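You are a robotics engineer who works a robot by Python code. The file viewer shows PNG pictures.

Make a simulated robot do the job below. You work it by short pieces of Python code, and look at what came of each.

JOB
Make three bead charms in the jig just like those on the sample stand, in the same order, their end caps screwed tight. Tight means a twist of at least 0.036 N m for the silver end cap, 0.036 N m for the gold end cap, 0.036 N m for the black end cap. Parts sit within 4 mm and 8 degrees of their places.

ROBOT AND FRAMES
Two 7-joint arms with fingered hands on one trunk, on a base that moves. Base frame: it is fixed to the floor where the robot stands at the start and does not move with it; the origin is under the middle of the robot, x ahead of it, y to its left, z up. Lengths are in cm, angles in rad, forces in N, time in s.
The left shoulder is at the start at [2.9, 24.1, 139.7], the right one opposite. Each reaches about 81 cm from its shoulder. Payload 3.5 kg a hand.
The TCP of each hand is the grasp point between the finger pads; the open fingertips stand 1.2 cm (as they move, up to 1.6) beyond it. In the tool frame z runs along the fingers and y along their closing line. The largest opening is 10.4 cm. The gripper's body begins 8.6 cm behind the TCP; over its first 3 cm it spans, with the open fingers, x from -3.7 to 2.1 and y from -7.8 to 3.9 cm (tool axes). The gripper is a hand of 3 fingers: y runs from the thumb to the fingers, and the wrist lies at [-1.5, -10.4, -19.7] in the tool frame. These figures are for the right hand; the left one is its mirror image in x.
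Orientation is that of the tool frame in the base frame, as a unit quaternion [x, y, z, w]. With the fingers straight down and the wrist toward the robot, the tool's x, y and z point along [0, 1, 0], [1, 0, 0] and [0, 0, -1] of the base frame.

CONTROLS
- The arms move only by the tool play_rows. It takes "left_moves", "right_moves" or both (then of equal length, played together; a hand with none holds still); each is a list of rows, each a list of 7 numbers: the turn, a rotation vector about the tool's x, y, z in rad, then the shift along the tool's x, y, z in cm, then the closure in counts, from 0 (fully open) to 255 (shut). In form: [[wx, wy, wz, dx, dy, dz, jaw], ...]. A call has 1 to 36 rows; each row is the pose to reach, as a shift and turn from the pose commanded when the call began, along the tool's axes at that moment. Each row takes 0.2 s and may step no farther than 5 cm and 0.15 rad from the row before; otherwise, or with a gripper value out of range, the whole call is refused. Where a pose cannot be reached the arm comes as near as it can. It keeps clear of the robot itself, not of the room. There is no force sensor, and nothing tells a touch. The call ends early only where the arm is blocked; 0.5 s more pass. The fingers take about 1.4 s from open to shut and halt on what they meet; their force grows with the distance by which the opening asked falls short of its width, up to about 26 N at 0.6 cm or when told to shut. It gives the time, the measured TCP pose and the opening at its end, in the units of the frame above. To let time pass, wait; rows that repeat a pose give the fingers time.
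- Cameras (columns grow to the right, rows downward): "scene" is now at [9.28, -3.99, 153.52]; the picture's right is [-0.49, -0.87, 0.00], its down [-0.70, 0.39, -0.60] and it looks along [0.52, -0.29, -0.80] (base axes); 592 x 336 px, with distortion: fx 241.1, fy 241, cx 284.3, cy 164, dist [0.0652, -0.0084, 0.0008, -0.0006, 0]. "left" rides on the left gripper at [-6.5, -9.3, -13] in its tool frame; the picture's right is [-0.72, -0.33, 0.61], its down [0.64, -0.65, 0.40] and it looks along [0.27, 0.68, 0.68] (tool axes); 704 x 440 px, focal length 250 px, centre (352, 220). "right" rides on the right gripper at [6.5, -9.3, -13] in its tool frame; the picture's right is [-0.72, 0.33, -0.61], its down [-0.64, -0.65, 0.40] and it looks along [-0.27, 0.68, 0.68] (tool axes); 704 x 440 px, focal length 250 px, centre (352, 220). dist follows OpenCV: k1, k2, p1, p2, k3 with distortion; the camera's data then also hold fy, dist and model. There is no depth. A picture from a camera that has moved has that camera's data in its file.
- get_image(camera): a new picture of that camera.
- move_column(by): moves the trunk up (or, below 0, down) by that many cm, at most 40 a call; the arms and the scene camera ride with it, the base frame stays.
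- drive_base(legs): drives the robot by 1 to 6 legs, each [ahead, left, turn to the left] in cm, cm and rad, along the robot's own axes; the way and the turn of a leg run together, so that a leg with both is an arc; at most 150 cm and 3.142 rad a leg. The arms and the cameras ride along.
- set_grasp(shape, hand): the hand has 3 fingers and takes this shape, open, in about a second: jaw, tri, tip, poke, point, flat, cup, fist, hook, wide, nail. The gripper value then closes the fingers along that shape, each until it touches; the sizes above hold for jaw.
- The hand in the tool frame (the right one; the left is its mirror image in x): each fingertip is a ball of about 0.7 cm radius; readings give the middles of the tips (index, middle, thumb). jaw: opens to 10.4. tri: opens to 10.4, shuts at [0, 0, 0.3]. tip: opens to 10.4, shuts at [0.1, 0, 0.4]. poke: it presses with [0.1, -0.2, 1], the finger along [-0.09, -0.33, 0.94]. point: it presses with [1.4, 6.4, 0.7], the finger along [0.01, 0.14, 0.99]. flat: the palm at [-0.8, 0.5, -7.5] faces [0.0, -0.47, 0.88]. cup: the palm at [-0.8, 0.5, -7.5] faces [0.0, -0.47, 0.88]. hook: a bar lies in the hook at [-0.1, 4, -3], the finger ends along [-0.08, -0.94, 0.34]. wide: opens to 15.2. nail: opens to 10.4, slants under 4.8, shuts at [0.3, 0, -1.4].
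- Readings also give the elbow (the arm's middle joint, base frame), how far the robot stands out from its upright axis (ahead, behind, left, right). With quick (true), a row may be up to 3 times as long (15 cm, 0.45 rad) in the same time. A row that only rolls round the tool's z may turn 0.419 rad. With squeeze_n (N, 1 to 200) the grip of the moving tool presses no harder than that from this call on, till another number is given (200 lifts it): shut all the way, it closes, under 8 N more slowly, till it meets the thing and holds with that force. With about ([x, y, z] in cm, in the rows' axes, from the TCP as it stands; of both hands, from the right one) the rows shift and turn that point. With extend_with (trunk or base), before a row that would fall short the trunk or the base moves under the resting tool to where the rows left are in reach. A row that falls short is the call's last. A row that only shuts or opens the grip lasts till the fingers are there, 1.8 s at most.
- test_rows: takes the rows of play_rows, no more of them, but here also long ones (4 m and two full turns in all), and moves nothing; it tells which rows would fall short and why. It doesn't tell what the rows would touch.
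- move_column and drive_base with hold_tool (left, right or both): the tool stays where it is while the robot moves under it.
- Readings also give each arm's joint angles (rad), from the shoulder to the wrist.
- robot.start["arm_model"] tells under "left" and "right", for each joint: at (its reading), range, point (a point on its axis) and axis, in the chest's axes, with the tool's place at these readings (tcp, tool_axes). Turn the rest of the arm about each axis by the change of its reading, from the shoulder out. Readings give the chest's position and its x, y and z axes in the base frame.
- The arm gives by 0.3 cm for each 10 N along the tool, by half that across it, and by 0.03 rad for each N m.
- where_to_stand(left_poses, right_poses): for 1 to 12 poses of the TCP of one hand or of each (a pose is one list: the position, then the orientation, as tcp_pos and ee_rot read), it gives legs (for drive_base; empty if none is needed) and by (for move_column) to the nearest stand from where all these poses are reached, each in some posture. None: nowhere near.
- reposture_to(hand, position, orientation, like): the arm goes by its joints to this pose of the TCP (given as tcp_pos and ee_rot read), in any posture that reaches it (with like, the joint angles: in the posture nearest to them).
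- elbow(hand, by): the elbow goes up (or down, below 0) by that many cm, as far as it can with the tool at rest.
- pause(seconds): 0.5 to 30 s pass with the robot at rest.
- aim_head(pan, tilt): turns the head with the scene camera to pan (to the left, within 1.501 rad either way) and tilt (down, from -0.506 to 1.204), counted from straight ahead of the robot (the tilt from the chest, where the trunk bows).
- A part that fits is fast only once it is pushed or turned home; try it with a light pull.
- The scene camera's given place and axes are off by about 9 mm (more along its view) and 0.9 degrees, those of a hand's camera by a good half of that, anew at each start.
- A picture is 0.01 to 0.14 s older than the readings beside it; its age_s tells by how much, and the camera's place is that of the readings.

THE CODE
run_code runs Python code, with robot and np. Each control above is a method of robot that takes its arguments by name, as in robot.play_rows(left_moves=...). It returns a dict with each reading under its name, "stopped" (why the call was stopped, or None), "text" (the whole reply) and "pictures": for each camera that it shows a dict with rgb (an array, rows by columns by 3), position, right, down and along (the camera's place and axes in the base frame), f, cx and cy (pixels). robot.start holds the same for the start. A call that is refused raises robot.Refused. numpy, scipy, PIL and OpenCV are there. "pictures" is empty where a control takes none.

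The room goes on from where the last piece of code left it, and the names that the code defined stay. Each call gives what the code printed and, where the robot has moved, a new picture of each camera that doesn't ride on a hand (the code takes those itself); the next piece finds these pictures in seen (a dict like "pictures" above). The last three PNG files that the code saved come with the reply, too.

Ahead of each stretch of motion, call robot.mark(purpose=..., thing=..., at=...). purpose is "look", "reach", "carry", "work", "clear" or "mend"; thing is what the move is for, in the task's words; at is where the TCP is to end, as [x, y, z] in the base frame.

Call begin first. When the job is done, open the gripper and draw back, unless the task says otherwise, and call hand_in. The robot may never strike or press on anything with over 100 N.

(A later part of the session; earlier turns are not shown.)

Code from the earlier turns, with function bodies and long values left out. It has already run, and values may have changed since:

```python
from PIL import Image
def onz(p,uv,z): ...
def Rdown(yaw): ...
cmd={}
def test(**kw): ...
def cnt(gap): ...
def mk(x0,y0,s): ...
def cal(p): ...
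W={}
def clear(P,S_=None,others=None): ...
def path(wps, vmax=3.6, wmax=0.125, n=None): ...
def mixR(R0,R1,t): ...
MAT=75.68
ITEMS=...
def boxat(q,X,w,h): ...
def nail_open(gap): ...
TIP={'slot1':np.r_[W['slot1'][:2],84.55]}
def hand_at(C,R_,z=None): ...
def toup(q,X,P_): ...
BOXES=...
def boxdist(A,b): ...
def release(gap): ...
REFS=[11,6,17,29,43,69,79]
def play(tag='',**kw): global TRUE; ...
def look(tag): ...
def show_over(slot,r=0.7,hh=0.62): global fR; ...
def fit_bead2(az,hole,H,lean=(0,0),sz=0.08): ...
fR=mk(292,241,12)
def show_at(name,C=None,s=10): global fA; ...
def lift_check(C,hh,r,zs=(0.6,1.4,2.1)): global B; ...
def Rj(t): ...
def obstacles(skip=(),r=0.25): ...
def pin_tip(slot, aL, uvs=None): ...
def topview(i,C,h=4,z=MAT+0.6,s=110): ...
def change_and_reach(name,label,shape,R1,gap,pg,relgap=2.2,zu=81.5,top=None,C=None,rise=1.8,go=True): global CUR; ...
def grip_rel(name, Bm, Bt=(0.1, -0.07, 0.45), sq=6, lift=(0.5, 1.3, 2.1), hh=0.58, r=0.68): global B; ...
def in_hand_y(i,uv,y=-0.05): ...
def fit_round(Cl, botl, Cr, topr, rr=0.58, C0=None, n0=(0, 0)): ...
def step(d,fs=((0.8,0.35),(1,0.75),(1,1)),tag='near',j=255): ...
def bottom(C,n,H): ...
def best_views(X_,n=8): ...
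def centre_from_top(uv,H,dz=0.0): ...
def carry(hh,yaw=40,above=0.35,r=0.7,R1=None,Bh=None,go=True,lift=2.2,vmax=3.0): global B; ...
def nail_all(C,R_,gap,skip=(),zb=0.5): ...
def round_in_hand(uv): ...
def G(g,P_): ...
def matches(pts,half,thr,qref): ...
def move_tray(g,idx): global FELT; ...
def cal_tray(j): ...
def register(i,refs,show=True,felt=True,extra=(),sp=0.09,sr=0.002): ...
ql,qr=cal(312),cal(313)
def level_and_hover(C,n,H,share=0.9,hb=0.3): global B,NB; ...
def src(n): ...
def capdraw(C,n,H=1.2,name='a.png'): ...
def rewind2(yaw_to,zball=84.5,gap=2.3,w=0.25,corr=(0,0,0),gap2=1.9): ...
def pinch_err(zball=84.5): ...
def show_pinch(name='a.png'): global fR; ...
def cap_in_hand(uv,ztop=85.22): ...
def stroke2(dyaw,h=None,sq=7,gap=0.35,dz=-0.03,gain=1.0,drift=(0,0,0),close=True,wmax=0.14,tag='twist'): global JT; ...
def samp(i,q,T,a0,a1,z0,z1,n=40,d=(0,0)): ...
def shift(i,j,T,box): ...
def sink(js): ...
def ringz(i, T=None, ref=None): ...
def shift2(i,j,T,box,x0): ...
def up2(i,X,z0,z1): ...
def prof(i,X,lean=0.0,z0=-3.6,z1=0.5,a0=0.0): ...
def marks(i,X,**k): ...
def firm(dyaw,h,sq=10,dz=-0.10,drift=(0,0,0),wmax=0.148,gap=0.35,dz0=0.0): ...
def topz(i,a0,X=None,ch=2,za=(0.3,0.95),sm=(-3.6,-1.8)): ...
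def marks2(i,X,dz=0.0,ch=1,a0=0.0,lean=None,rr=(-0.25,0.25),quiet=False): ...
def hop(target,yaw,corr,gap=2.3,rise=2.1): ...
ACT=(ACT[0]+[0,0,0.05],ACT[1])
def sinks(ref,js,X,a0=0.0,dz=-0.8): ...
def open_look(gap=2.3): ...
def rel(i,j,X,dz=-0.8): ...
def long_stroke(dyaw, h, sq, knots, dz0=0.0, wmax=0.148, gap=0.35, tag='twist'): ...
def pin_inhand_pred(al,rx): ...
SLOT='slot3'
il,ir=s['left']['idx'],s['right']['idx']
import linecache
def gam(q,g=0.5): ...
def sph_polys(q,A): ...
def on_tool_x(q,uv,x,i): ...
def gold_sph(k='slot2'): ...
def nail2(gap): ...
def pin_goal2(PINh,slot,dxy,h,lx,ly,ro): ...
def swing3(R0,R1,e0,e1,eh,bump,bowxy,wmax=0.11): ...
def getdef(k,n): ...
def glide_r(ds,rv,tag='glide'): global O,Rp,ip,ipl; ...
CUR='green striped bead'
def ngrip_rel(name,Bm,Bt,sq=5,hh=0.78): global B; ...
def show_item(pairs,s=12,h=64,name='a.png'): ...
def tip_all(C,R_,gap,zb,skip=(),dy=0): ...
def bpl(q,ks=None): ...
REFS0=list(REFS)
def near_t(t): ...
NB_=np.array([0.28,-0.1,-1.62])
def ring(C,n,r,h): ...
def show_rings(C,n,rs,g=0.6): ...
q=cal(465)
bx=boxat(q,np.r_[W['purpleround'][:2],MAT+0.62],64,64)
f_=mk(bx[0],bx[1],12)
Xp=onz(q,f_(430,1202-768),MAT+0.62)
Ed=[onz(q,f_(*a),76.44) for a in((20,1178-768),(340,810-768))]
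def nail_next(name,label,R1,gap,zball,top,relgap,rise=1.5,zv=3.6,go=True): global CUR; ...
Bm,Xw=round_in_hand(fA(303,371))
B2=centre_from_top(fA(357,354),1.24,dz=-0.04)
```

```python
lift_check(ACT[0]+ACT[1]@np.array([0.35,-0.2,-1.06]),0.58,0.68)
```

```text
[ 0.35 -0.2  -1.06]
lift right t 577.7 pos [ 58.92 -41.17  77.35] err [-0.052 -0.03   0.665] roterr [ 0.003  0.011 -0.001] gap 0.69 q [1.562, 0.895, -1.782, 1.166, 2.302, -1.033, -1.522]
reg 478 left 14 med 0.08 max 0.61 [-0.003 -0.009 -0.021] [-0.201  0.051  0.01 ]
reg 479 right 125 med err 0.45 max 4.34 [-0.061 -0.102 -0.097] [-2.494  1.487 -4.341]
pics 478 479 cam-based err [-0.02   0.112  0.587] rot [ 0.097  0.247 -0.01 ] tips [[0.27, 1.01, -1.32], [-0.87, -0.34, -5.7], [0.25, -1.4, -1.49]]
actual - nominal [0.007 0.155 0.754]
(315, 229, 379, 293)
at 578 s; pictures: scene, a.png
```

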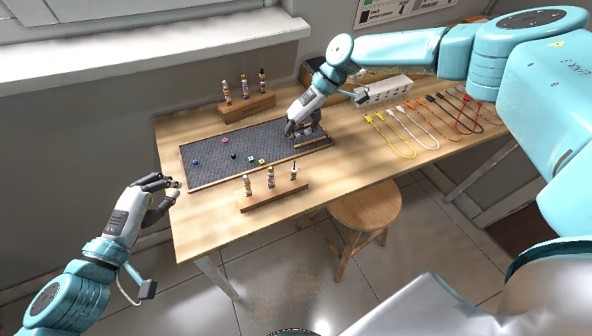

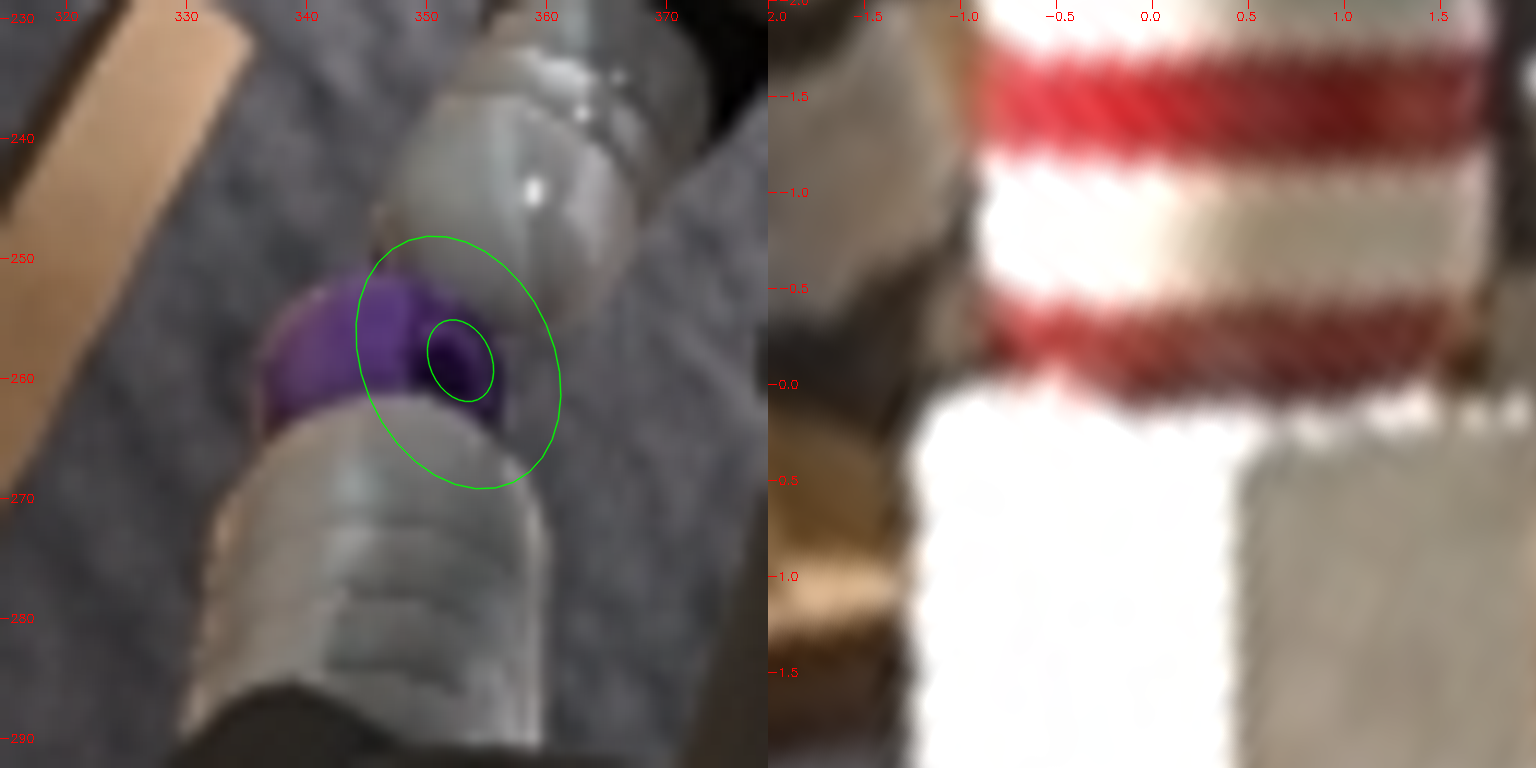

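```python
REFS[:]=REFS0;Bw=in_hand_y(ir,mk(315,229,12)(380,402),-0.24);print(Bw)
carry(0.62,yaw=40,above=0.2,r=0.68,Bh=Bw,lift=0,vmax=2.8)
```

```text
[ 0.357 -0.24  -0.969]
12 [[ 2.   4.1  6.4  8.   9.2 10.4  8.6  8.5  8.3  7.8  7.5  7.4]
 [25.4 24.7 24.  23.2 22.6 22.2 21.5 20.6 20.2 20.1 20.  20. ]
 [10.1  9.3  8.4  7.1  5.9  4.5  2.9  1.4  1.1  0.6  0.3  0.2]]
every row is in reach
right fingertips at the last pose, as now bent (base frame): [[49.3, -31.6, 86.2], [49.1, -33.3, 90.6], [47.5, -33.1, 86.4]]
carry right t 580.4 pos [ 48.82 -32.48  84.97] err [0.296 0.016 0.569] roterr [ 0.002 -0.001 -0.001] gap 0.64 q [1.951, 1.232, -2.086, 2.255, 1.077, -0.672, 0.525]
reg 480 left 14 med 0.06 max 0.17 [ 0.005 -0.003 -0.01 ] [-0.127  0.05  -0.064]
reg 481 right 91 med err 0.34 max 2.53 [-0.146 -0.144 -0.071] [-2.406  2.702  5.837]
pics 480 481 cam-based err [0.22  0.176 0.492] rot [ 0.348  0.034 -0.292] tips [[0.34, 1.05, -1.29], [-0.87, -0.34, -5.7], [0.2, -1.25, -1.52]]
actual - nominal [0.221 0.207 0.643]
bead rel tip [0.221 0.172 1.313]
(303, 237, 367, 301)
at 580 s; pictures: scene, a.png
```

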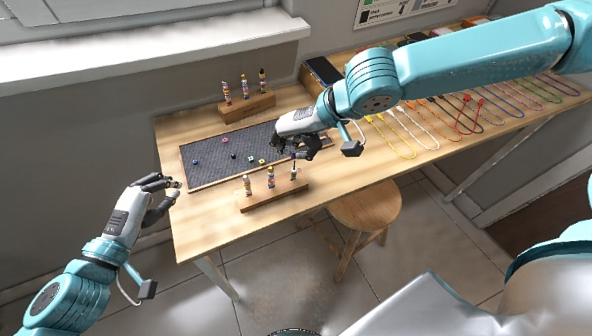

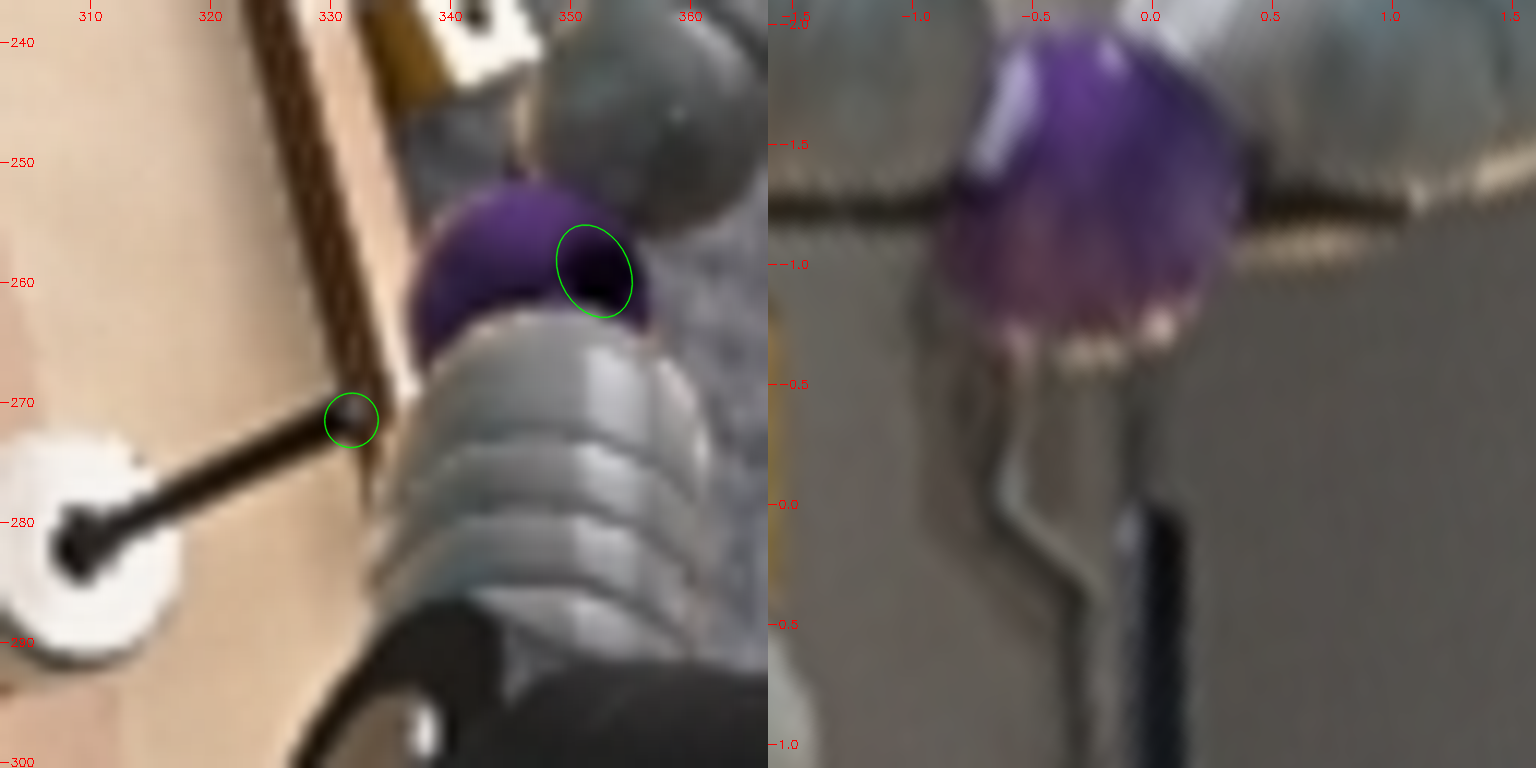

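```python
Told=pin_tip(SLOT,0.0,[fR(200,487),fR(320,425)]);da=toup(ql,Told,TIP[SLOT])[0,0]
C,n=fit_round((-0.24-da,1.29),(-0.23-da,0.71),fR(531,306),fR(598,273),rr=0.56);B=ACT[1].T@(C-ACT[0]);b=bottom(C,n,1.24)
if np.degrees(np.arccos(n[2]))<9: step([-b[0],-b[1],-b[2]+0.22]);show_over(SLOT,0.68,0.58)
```

```text
tip moved [-0.015  0.057] rel slot [-0.03  0.11  7.2 ]
centre rel tip [0.26 0.09 1.29] n [0.09 0.02 1.  ] tilt 5.5 res [-1.4  0.3 -0.9  0.8  0.3  1.  -0.4  0.2] in hand [ 0.33 -0.23 -0.95] [-0.04  0.09 -1.  ]
bottom rel tip [0.2  0.08 0.68]
near right t 581.3 pos [ 48.53 -32.67  84.45] err [ 0.166 -0.105  0.528] roterr [-0.003  0.     0.004] gap 0.63 q [1.937, 1.236, -2.087, 2.26, 1.054, -0.667, 0.538]
reg 482 left 14 med 0.12 max 1.75 [-0.01  -0.011 -0.027] [-0.25   0.023  0.265]
reg 483 right 85 med err 0.29 max 2.88 [-0.079 -0.029  0.041] [-1.354  0.946  6.554]
pics 482 483 cam-based err [0.107 0.193 0.565] rot [0.108 0.08  0.027] tips [[0.35, 0.92, -1.21], [-0.87, -0.34, -5.7], [0.32, -1.36, -1.5]]
actual - nominal [0.151 0.235 0.694]
asked [-0.2  -0.08 -0.46] moved [-0.27 -0.05 -0.41]
bead rel tip [-0.011  0.041  0.889]
(309, 233, 373, 297)
at 581 s; pictures: scene, a.png
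```

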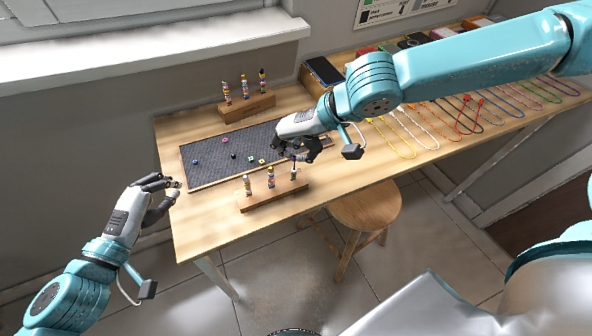

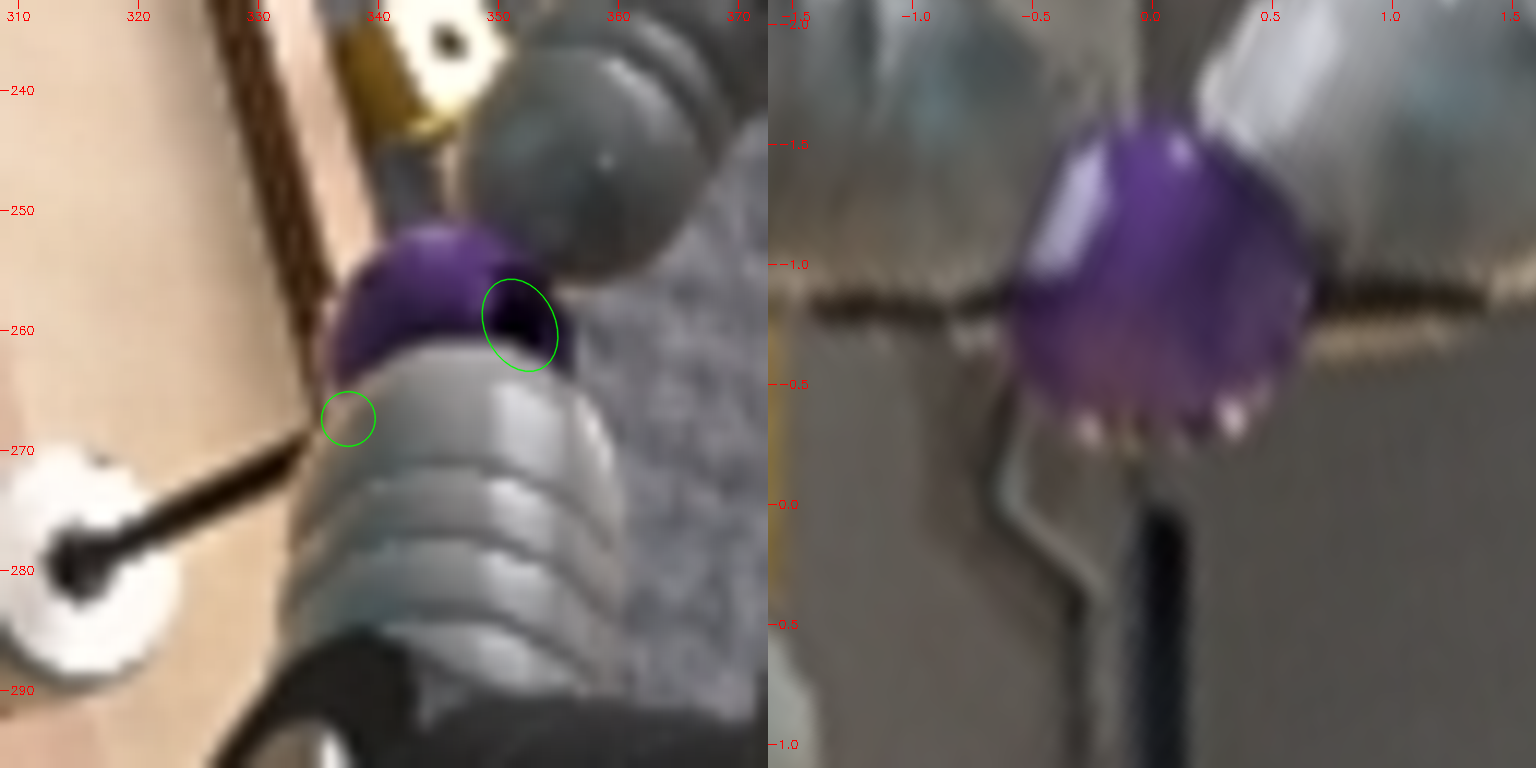

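```python
step([0.02,-0.07,-1.0],fs=((1,0.1),(1,0.38),(1,0.72),(1,1)),tag='thread');show_over(SLOT,0.68,0.58)
```

```text
thread right t 582.8 pos [ 48.52 -32.63  83.49] err [ 0.15  -0.     0.558] roterr [-0.006 -0.003  0.004] gap 0.63 q [1.944, 1.225, -2.136, 2.25, 1.011, -0.634, 0.565]
reg 484 left 10 med 0.08 max 2.11 [-0.021  0.011 -0.053] [-0.527  0.239  0.882]
reg 485 right 76 med err 0.17 max 2.89 [-0.145 -0.145 -0.045] [-0.546  0.198  6.443]
pics 484 485 cam-based err [0.089 0.155 0.411] rot [-0.066 -0.064 -0.029] tips [[0.35, 0.92, -1.21], [-0.87, -0.34, -5.7], [0.32, -1.36, -1.5]]
actual - nominal [0.119 0.202 0.55 ]
asked [ 0.02 -0.07 -1.  ] moved [-0.01 -0.1  -1.14]
bead rel tip [-0.025 -0.061 -0.255]
(319, 226, 383, 290)
at 583 s; pictures: scene, a.png
```

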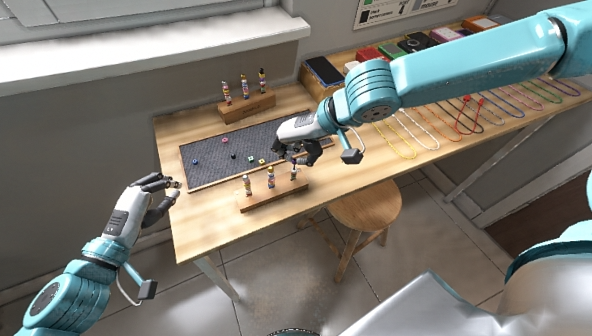

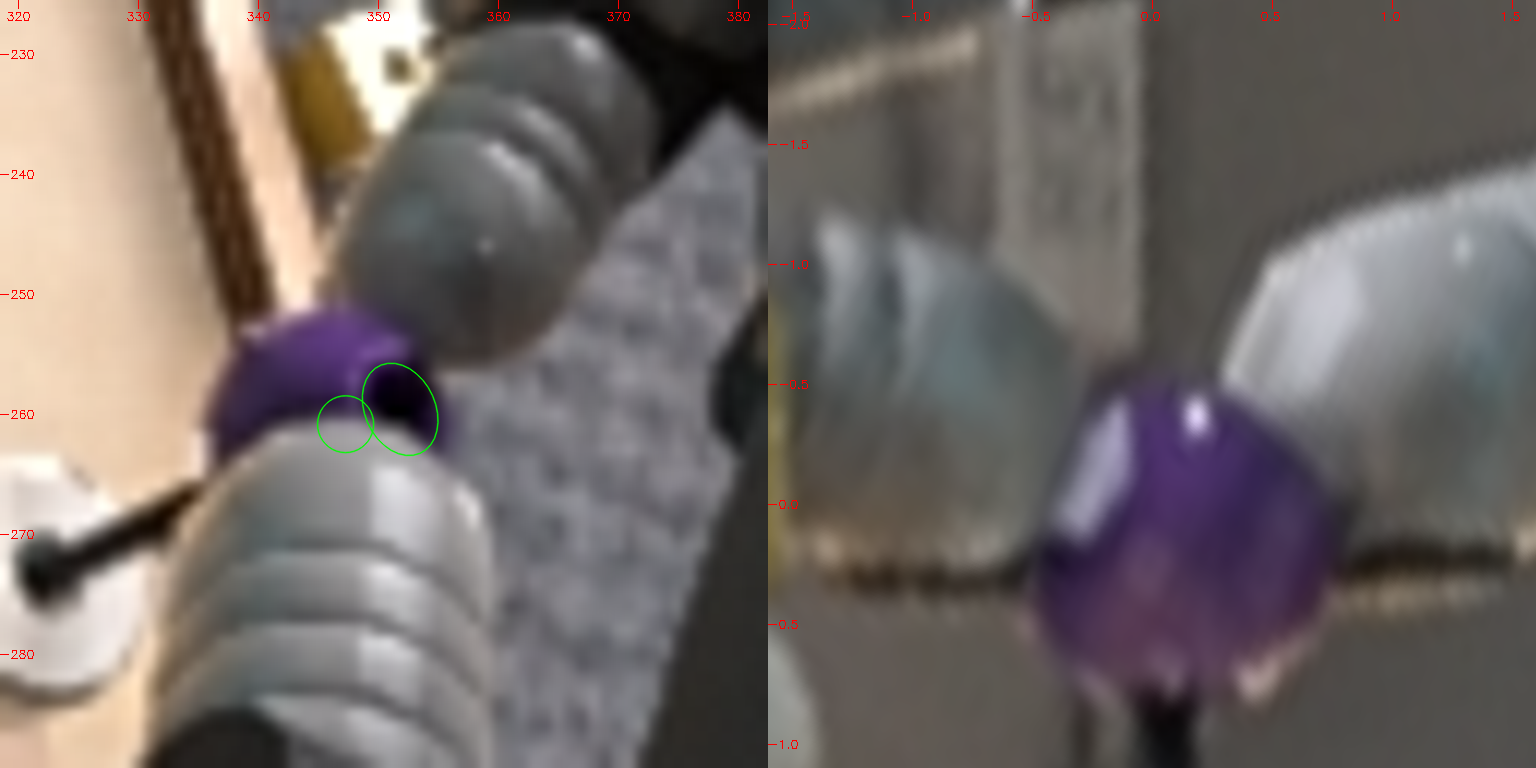

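```python
print(best_views(W['yellowcube']))
bv=[i for _,i in best_views(W['yellowcube'],30) if i>308][:2];print(bv)
Image.fromarray(np.hstack([topview(i,W['yellowcube']+[0.7,0.5,0],h=3.5,z=MAT+1.18,s=110) for i in bv])).save('a.png')
for y_ in(0,8,16,84,90,98,104): print(y_,tip_all(W['yellowcube'],Rdown(y_),1.85,0.95,['yellowcube']))
```

```text
[(11.5, 441), (12.4, 251), (12.5, 439), (13.0, 249), (13.6, 443), (14.2, 13), (14.2, 253), (14.3, 97)]
[441, 439]
0 [('front', -0.28), ('mat', 0.05), ('greencube', 0.46), ('blackcap', 4.74)]
8 [('front', -0.29), ('mat', 0.05), ('greencube', 0.19), ('blackcap', 4.34)]
16 [('front', -0.29), ('greencube', -0.06), ('mat', 0.05), ('blackcap', 3.98)]
84 [('mat', 0.05), ('front', 0.23), ('greencube', 0.42), ('blackcap', 3.95)]
90 [('mat', 0.05), ('front', 0.08), ('greencube', 0.6), ('blackcap', 4.15)]
98 [('front', -0.1), ('mat', 0.05), ('greencube', 0.83), ('blackcap', 4.48)]
104 [('front', -0.21), ('mat', 0.05), ('greencube', 1.0), ('blackcap', 4.76)]
at 583 s; pictures: a.png
```

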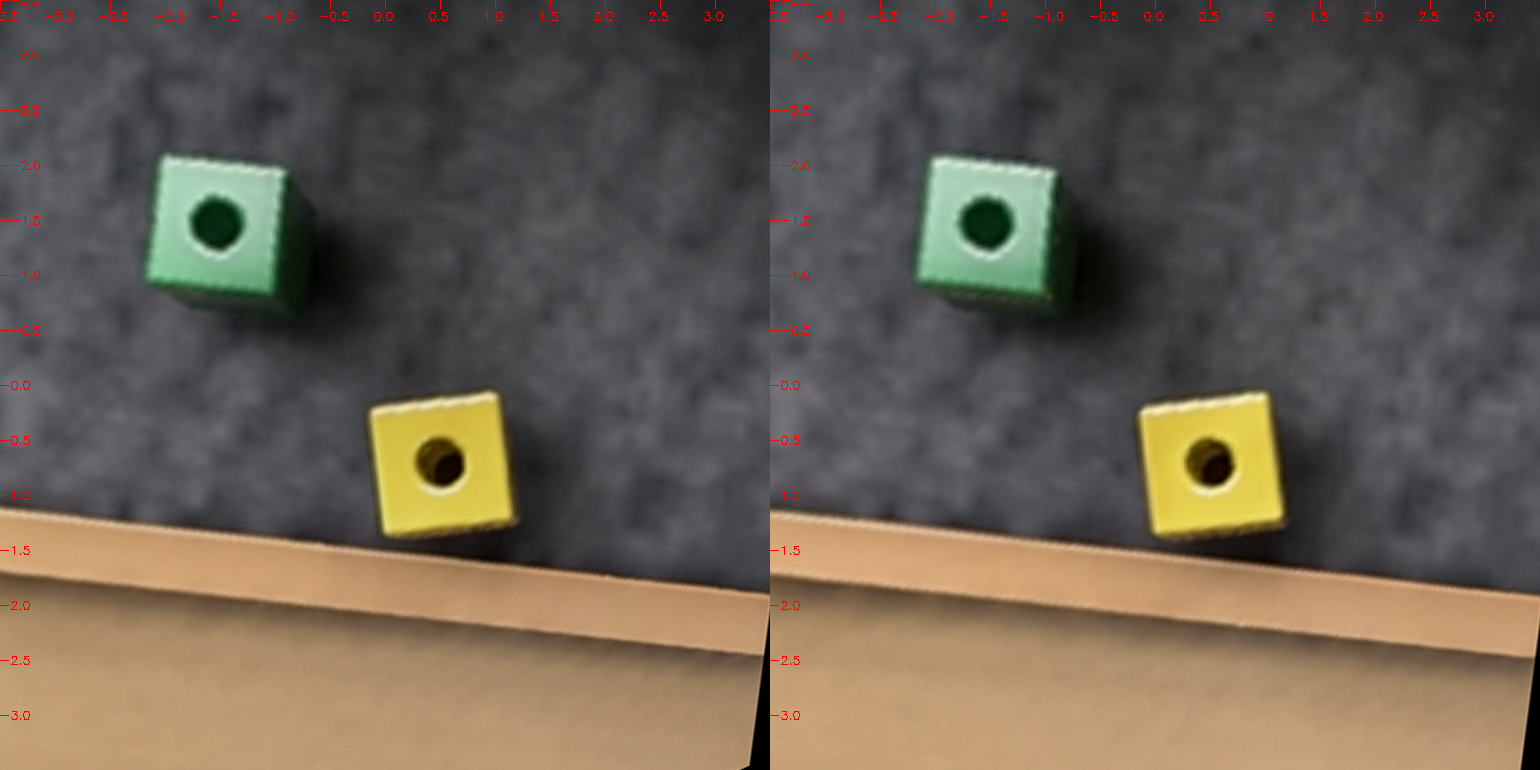

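```python
REFS[:]=REFS0+[441];Rr=Rdown(94)
change_and_reach('yellowcube','yellow cube bead','tip',Rr,1.85,hand_at(W['yellowcube'],Rr,77.1),top=1.18,relgap=2.0,rise=1.6,zu=80.6)
```

```text
10 [[ 7.5  7.8  7.7  7.7  7.7  9.2  7.6  6.5  5.6  5.2]
 [19.8 18.9 18.  17.2 16.3 15.5 14.6 13.7 13.1 12.9]
 [ 1.   0.7  0.9  1.5  2.3  3.3  4.5  5.4  4.6  4.3]]
open [ 3.5 10.6  4.5]
every row is in reach
right fingertips at the last pose, as now bent (base frame): [[56.9, -27.5, 79.2], [58.2, -28.5, 83.6], [57.1, -29.6, 79.4]]
release right t 583.9 pos [ 48.5  -32.62  83.54] err [0.136 0.016 0.636] roterr [-0.005 -0.002  0.004] gap 1.86 q [1.946, 1.225, -2.136, 2.25, 1.011, -0.634, 0.565]
over right t 586.3 pos [ 57.44 -28.37  81.11] err [0.317 0.025 0.51 ] roterr [0.004 0.002 0.004] gap 1.87 q [1.677, 0.75, -1.827, 1.4, 2.22, -0.967, -1.295]
reach right t 590.5 pos [ 57.13 -28.23  77.88] err [0.007 0.165 0.58 ] roterr [-0.002 -0.002  0.002] gap 1.71 q [1.634, 0.728, -1.862, 1.372, 2.225, -0.908, -1.337]
reg 486 left 14 med 0.09 max 0.22 [-0.017 -0.009 -0.027] [-0.429  0.014  0.531]
reg 487 right 41 med err 0.23 max 1.48 [-0.082  0.154  0.022] [ 5.549 -2.114 -0.18 ]
pics 486 487 cam-based err [0.063 0.272 0.629] rot [-0.049  0.012  0.411] tips [[0.12, 1.59, 0.38], [-0.89, -0.39, -4.74], [0.04, -1.8, 0.34]]
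actual - nominal [0.087 0.312 0.739]
tips [[ 56.879 -26.602  77.718]
 [ 57.219 -29.976  77.761]] mid rel [0.023 0.153 0.879]
at 591 s; pictures: scene, a.png
```

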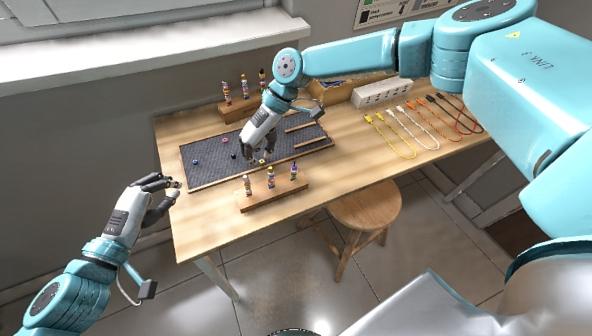

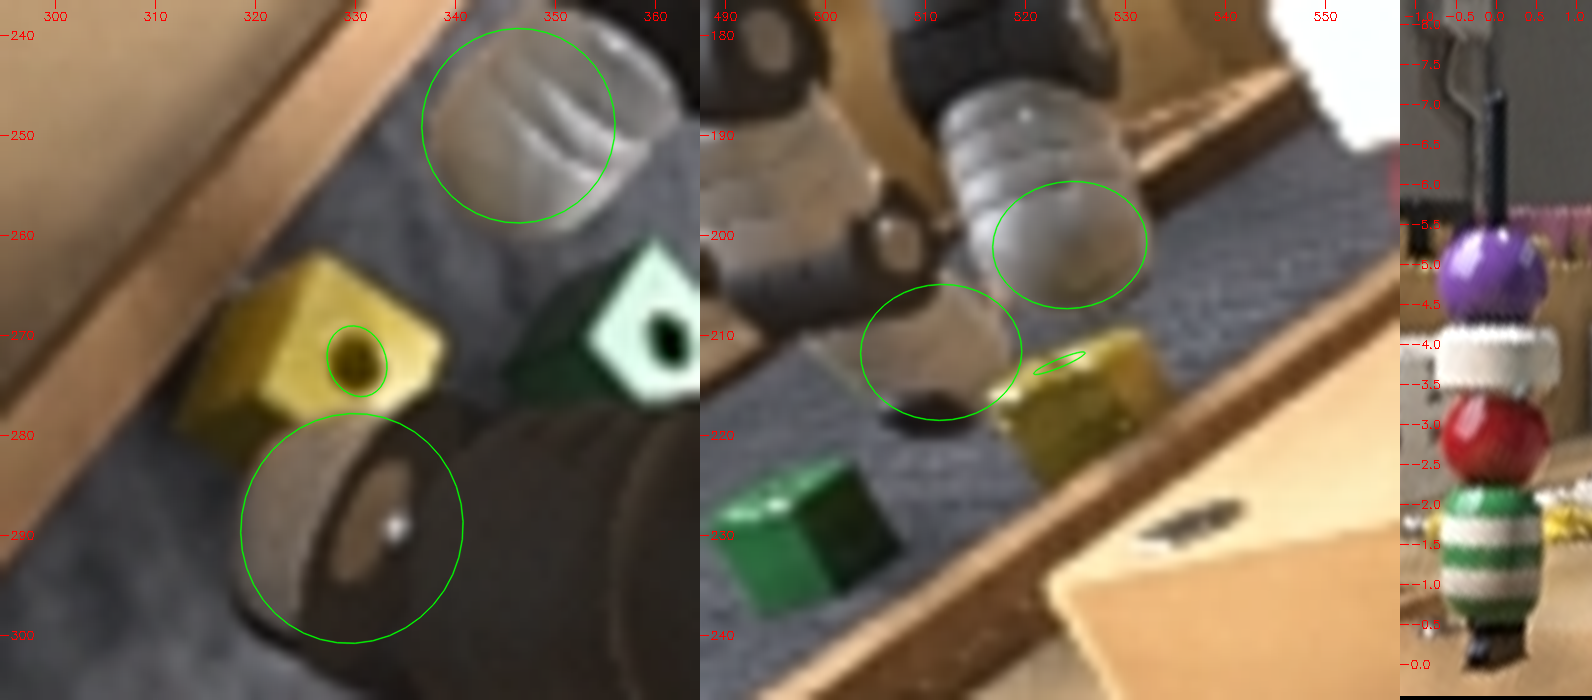

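```python
Cg=grip_rel('yellowcube',centre_from_top(fA(355,362),1.18),Bt=(0.15,-0.1,0.47),sq=5,hh=0.59)
```

```text
at [ 57.02 -28.46  76.27] in hand [ 0.2  -0.32  1.66]
move [-0.029 -0.225 -1.189]
grip right t 592.4 pos [ 57.36 -28.53  76.79] err [0.272 0.068 0.641] roterr [-0.001 -0.002 -0.005] gap 0.5 q [1.602, 0.721, -1.852, 1.342, 2.225, -0.904, -1.367]
reg 488 left 12 med 0.16 max 0.86 [-0.017 -0.034 -0.055] [-0.37  -0.301  0.743]
reg 489 right 33 med err 0.27 max 1.64 [-0.118  0.109 -0.001] [ 8.657  0.087 -1.235]
pics 488 489 cam-based err [0.148 0.223 0.582] rot [ 0.238 -0.091  0.063] tips [[0.04, 1.01, 0.48], [-0.92, -0.37, -5.08], [-0.01, -1.19, 0.24]]
actual - nominal [0.166 0.285 0.73 ]
in hand [ 0.227 -0.069  0.46 ]
tips [[ 57.052 -27.425  76.424]
 [ 57.273 -29.616  76.657]] mid rel [ 0.147 -0.061 -0.32 ]
at 592 s; pictures: scene, a.png
```

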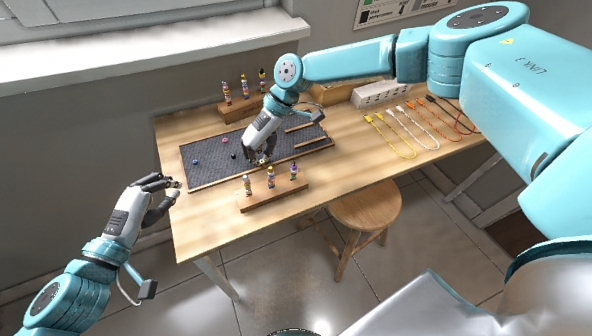

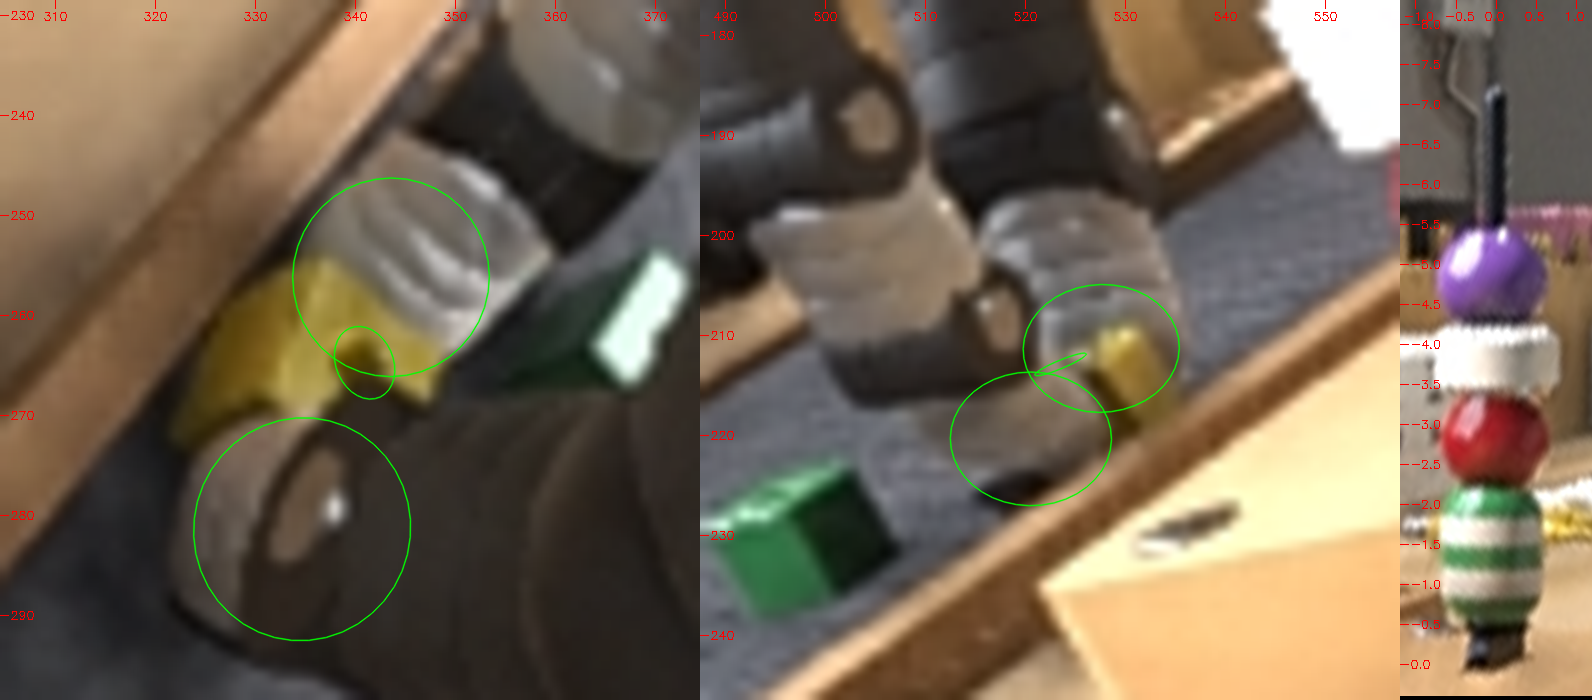

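```python
REFS[:]=REFS0;carry(0.59,yaw=40,above=0.15,r=0.6,Bh=(0.24,-0.07,0.47),lift=2.0,vmax=2.8)
```

```text
14 [[ 0.1  2.3  4.7  6.3  8.3  8.5  8.5  8.3  8.5  8.4  8.3  7.8  7.4  7.3]
 [14.  14.2 15.  15.9 16.8 17.4 18.  18.7 19.6 20.7 21.2 21.1 21.  21. ]
 [ 5.6  5.9  5.5  4.7  3.6  3.1  2.7  2.5  1.8  1.2  1.1  0.6  0.2  0.1]]
every row is in reach
right fingertips at the last pose, as now bent (base frame): [[49.3, -31.5, 85.8], [48.8, -33.2, 91.4], [47.6, -33.1, 86.0]]
carry right t 595.4 pos [ 48.48 -32.25  86.22] err [0.176 0.209 0.46 ] roterr [-0.008  0.002 -0.003] gap 0.44 q [2.026, 1.23, -2.124, 2.288, 1.093, -0.703, 0.55]
reg 490 left 14 med 0.11 max 0.35 [-0.001  0.001 -0.008] [-0.322  0.165 -0.28 ]
reg 491 right 99 med err 0.35 max 2.52 [-0.123  0.001 -0.038] [-1.476  3.254  4.822]
pics 490 491 cam-based err [0.024 0.352 0.536] rot [-0.394 -0.081 -0.417] tips [[0.04, 1.01, 0.48], [-0.91, -0.23, -5.68], [-0.01, -1.19, 0.24]]
actual - nominal [0.057 0.409 0.682]
bead rel tip [0.026 0.35  1.274]
(297, 243, 361, 307)
at 595 s; pictures: scene, a.png
```

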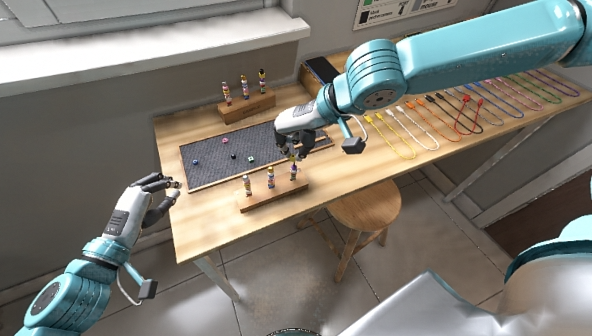

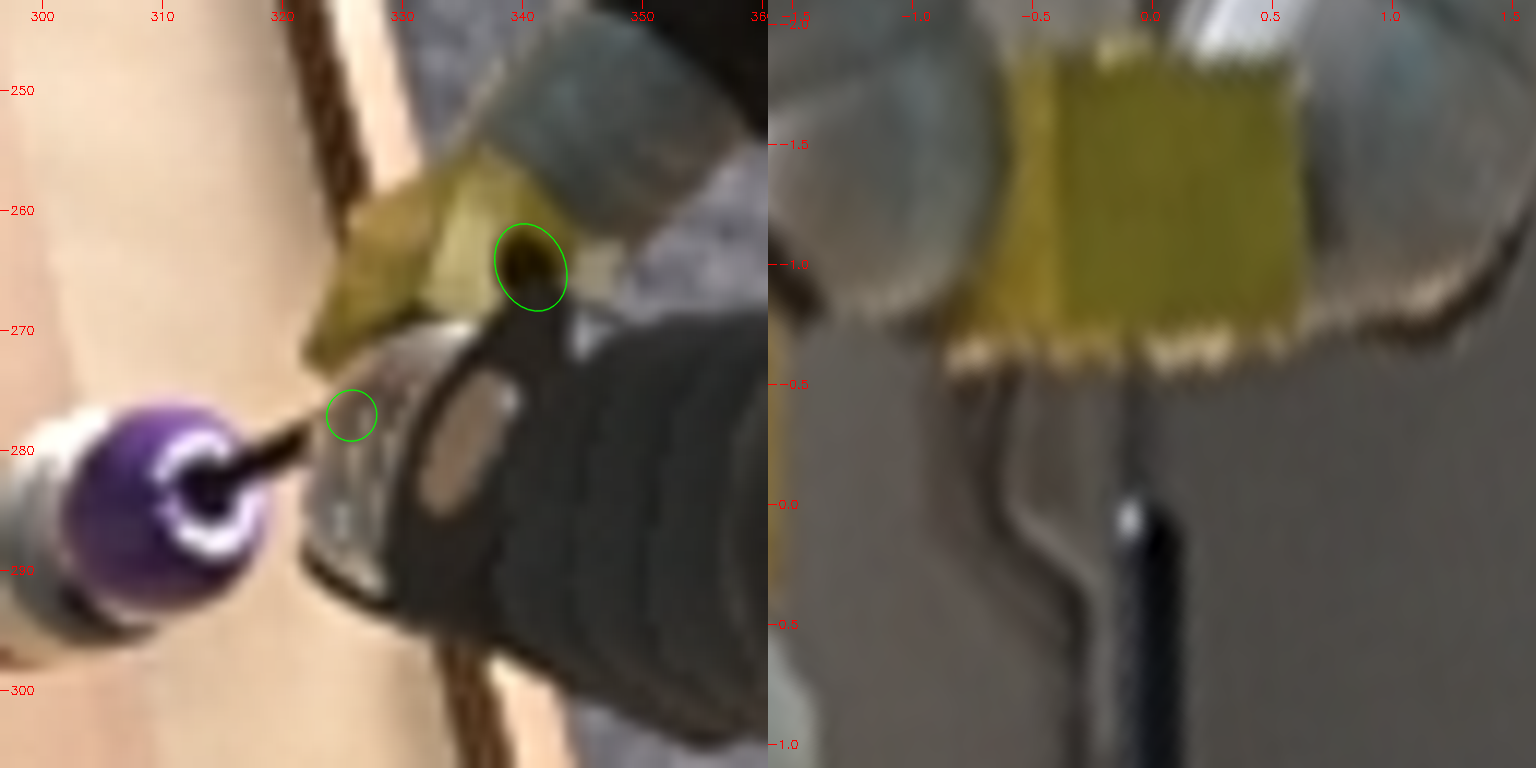

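```python
Told=pin_tip(SLOT,-0.02,[fR(245,467),fR(295,443)]);da=toup(ql,Told,TIP[SLOT])[0,0]
C,n=fit_bead2((-0.11-da,0.65),fR(527,263),1.18,lean=(-1,0));B=ACT[1].T@(C-ACT[0]);b=bottom(C,n,1.18)
step([-b[0],-b[1],-b[2]+0.22]);show_over(SLOT,0.6,0.59)
```

```text
tip moved [ 0.02 -0.  ] rel slot [-0.    0.11  7.2 ]
centre rel tip [0.01  0.379 1.278] n [0.017 0.004 1.   ] res [-0.3  0.9 -0.4  0.3] in hand [ 0.259 -0.049  0.467]
bottom rel tip [0.   0.38 0.69]
near right t 596.3 pos [ 48.45 -32.64  85.83] err [0.168 0.171 0.547] roterr [-0.     0.     0.005] gap 0.44 q [2.016, 1.241, -2.129, 2.281, 1.087, -0.689, 0.534]
reg 492 left 14 med 0.14 max 1.1 [-0.013  0.002 -0.022] [-0.151  0.183 -0.199]
reg 493 right 102 med err 0.2 max 2.69 [-0.086 -0.109 -0.07 ] [-1.753  0.272  2.835]
pics 492 493 cam-based err [0.077 0.24  0.553] rot [0.04  0.049 0.133] tips [[0.04, 1.01, 0.48], [-0.91, -0.23, -5.68], [0.03, -1.1, 0.21]]
actual - nominal [0.088 0.321 0.689]
asked [-0.   -0.38 -0.47] moved [ 0.03 -0.46 -0.46]
bead rel tip [ 0.04  -0.085  0.817]
(298, 235, 362, 299)
at 596 s; pictures: scene, a.png
```

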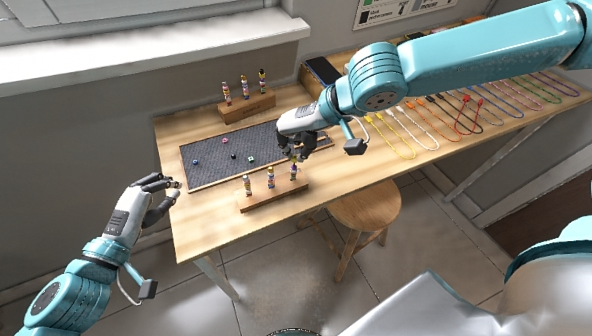

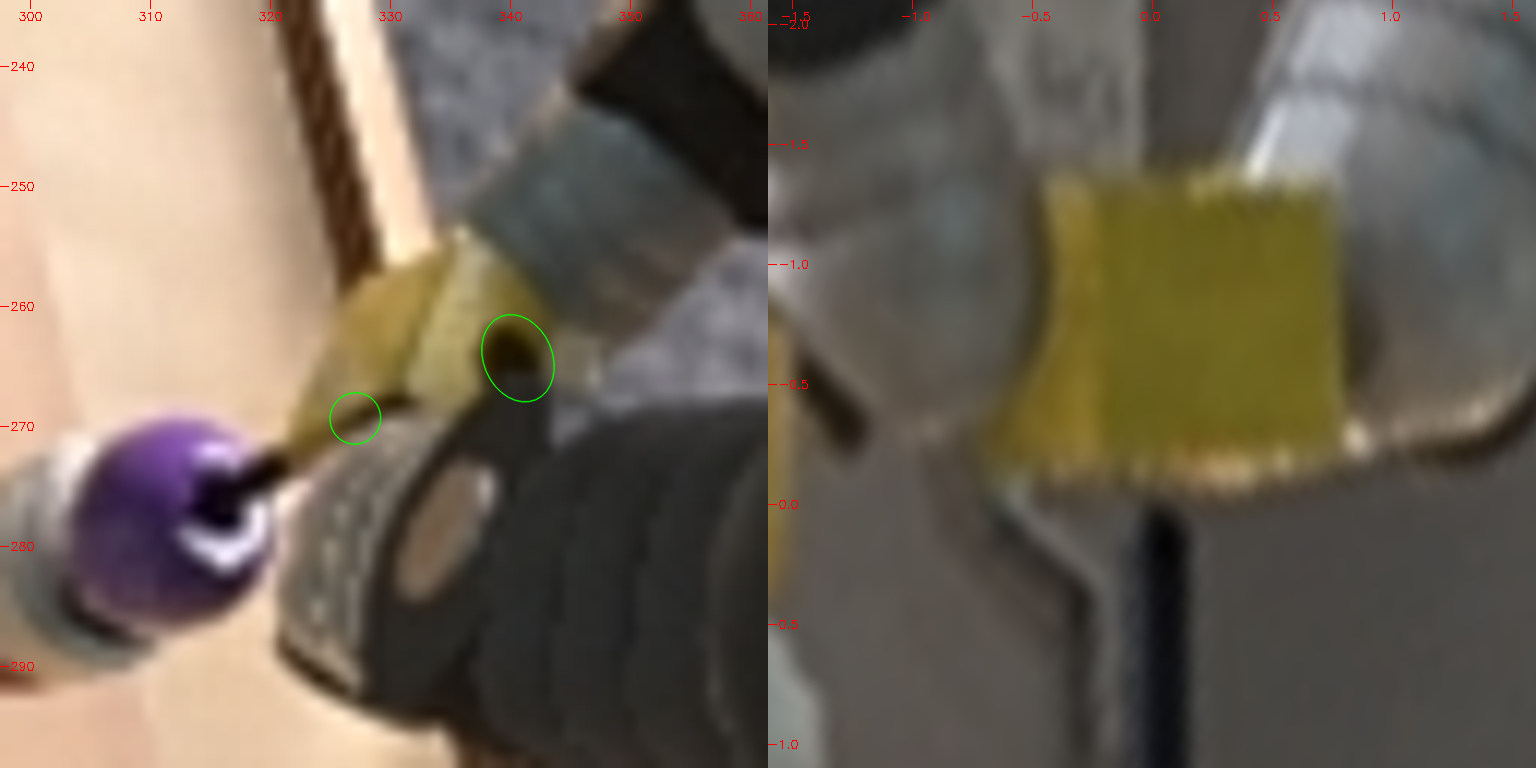

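```python
step([0.02,0.0,-1.15],fs=((1,0.07),(1,0.3),(1,0.68),(1,1)),tag='thread');show_over(SLOT,0.6,0.59)
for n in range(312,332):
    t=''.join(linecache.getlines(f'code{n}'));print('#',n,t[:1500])
```

```text
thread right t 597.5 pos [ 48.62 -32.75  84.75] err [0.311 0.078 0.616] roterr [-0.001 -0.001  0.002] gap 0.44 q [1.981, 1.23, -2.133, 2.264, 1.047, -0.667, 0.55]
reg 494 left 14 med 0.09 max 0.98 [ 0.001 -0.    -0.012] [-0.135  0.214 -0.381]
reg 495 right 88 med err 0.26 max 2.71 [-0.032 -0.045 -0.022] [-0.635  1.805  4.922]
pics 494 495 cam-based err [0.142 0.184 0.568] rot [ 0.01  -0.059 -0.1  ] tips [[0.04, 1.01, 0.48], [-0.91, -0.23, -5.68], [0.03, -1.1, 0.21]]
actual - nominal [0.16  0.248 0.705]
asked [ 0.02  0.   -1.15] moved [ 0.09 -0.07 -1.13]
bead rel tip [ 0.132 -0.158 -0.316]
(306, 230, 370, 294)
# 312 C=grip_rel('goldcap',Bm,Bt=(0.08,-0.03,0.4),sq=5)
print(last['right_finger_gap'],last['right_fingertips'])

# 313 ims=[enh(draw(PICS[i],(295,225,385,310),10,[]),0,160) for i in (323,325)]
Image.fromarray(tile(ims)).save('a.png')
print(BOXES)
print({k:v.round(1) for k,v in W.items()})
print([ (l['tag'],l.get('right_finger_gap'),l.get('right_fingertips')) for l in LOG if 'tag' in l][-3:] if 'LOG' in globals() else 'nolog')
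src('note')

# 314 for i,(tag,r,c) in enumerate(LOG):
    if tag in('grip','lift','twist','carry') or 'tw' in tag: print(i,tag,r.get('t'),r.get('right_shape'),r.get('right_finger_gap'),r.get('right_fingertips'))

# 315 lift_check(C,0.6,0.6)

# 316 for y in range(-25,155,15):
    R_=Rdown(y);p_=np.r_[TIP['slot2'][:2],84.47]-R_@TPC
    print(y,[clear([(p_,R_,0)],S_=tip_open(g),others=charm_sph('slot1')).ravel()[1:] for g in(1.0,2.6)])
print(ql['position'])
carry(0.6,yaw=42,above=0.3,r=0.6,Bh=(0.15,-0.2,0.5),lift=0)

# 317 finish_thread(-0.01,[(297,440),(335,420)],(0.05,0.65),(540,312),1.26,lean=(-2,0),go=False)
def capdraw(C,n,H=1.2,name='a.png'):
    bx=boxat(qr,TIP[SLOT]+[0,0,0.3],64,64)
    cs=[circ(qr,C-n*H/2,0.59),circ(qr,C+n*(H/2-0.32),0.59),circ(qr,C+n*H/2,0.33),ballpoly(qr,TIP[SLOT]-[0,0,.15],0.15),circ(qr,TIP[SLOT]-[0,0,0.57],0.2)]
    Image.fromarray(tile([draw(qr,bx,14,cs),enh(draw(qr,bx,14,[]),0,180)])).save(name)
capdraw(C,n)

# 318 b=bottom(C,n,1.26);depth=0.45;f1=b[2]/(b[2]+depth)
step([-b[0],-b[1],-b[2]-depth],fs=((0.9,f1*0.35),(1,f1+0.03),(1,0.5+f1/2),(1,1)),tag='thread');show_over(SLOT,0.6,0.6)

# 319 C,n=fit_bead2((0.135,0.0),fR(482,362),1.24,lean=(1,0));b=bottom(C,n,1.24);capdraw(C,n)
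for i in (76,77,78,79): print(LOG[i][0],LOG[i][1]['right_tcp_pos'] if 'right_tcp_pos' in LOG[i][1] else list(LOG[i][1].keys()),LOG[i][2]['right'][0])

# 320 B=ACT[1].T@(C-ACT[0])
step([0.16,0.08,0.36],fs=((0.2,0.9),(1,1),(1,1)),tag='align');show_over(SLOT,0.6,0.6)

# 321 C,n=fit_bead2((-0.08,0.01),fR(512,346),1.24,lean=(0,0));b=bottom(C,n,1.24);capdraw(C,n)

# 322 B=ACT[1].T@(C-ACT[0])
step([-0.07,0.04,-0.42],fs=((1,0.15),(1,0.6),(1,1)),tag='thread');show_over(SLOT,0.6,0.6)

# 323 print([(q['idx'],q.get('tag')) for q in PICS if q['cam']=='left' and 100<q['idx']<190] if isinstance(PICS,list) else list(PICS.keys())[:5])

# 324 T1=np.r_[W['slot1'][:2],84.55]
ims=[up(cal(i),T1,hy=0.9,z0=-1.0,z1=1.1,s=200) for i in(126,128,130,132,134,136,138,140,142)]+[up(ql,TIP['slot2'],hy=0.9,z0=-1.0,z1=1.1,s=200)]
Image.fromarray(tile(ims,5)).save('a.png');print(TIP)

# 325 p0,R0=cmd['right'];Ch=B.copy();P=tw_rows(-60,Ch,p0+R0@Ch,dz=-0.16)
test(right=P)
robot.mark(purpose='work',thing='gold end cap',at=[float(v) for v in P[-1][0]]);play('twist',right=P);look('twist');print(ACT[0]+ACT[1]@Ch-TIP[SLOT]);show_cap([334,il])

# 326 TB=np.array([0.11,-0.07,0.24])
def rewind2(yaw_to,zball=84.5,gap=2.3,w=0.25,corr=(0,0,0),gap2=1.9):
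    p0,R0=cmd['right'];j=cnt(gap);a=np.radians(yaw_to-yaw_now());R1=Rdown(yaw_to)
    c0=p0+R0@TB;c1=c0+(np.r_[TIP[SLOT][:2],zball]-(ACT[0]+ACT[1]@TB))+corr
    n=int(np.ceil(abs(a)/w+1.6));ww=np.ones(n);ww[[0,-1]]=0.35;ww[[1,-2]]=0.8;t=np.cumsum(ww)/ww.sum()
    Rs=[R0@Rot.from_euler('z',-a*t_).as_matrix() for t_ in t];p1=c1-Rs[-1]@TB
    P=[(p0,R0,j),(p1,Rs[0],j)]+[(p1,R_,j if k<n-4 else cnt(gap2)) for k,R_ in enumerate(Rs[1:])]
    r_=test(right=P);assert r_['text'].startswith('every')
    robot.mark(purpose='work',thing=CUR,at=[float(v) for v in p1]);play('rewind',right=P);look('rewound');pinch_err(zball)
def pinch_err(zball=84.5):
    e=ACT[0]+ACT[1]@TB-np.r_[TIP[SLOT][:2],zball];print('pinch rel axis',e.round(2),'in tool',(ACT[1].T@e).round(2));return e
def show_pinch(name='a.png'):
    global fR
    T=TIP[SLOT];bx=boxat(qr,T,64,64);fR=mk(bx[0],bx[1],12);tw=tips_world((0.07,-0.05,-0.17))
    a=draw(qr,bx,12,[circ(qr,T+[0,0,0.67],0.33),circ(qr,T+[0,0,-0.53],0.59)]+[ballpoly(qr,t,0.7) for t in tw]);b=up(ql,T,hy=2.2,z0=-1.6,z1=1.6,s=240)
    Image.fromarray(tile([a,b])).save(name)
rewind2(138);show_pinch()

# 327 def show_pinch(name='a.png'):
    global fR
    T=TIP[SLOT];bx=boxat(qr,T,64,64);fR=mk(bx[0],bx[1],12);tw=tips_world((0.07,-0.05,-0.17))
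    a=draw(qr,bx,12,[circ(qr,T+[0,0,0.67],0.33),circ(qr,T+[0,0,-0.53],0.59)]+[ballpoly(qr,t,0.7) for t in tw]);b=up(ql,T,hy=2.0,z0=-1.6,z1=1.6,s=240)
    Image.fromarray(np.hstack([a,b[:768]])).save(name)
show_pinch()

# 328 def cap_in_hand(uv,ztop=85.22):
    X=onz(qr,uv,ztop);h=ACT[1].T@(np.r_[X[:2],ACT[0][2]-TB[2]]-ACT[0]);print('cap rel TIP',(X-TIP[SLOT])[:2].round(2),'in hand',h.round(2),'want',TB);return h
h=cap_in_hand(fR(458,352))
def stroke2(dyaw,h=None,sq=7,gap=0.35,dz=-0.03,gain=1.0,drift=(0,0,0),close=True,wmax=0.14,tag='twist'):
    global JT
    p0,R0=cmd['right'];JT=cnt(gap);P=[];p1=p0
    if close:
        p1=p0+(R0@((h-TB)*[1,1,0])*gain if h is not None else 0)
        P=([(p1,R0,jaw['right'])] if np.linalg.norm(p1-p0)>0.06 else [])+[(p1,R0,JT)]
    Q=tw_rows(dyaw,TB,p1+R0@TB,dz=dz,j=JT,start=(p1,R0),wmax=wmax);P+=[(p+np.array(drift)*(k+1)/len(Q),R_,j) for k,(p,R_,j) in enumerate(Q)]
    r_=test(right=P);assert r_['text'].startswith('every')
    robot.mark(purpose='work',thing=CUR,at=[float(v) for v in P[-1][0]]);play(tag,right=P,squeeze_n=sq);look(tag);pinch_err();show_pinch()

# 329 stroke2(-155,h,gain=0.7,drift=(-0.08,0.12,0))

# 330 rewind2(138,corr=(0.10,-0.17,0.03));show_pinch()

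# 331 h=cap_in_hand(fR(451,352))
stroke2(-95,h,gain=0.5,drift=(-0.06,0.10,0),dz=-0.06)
at 598 s; pictures: scene, a.png
```

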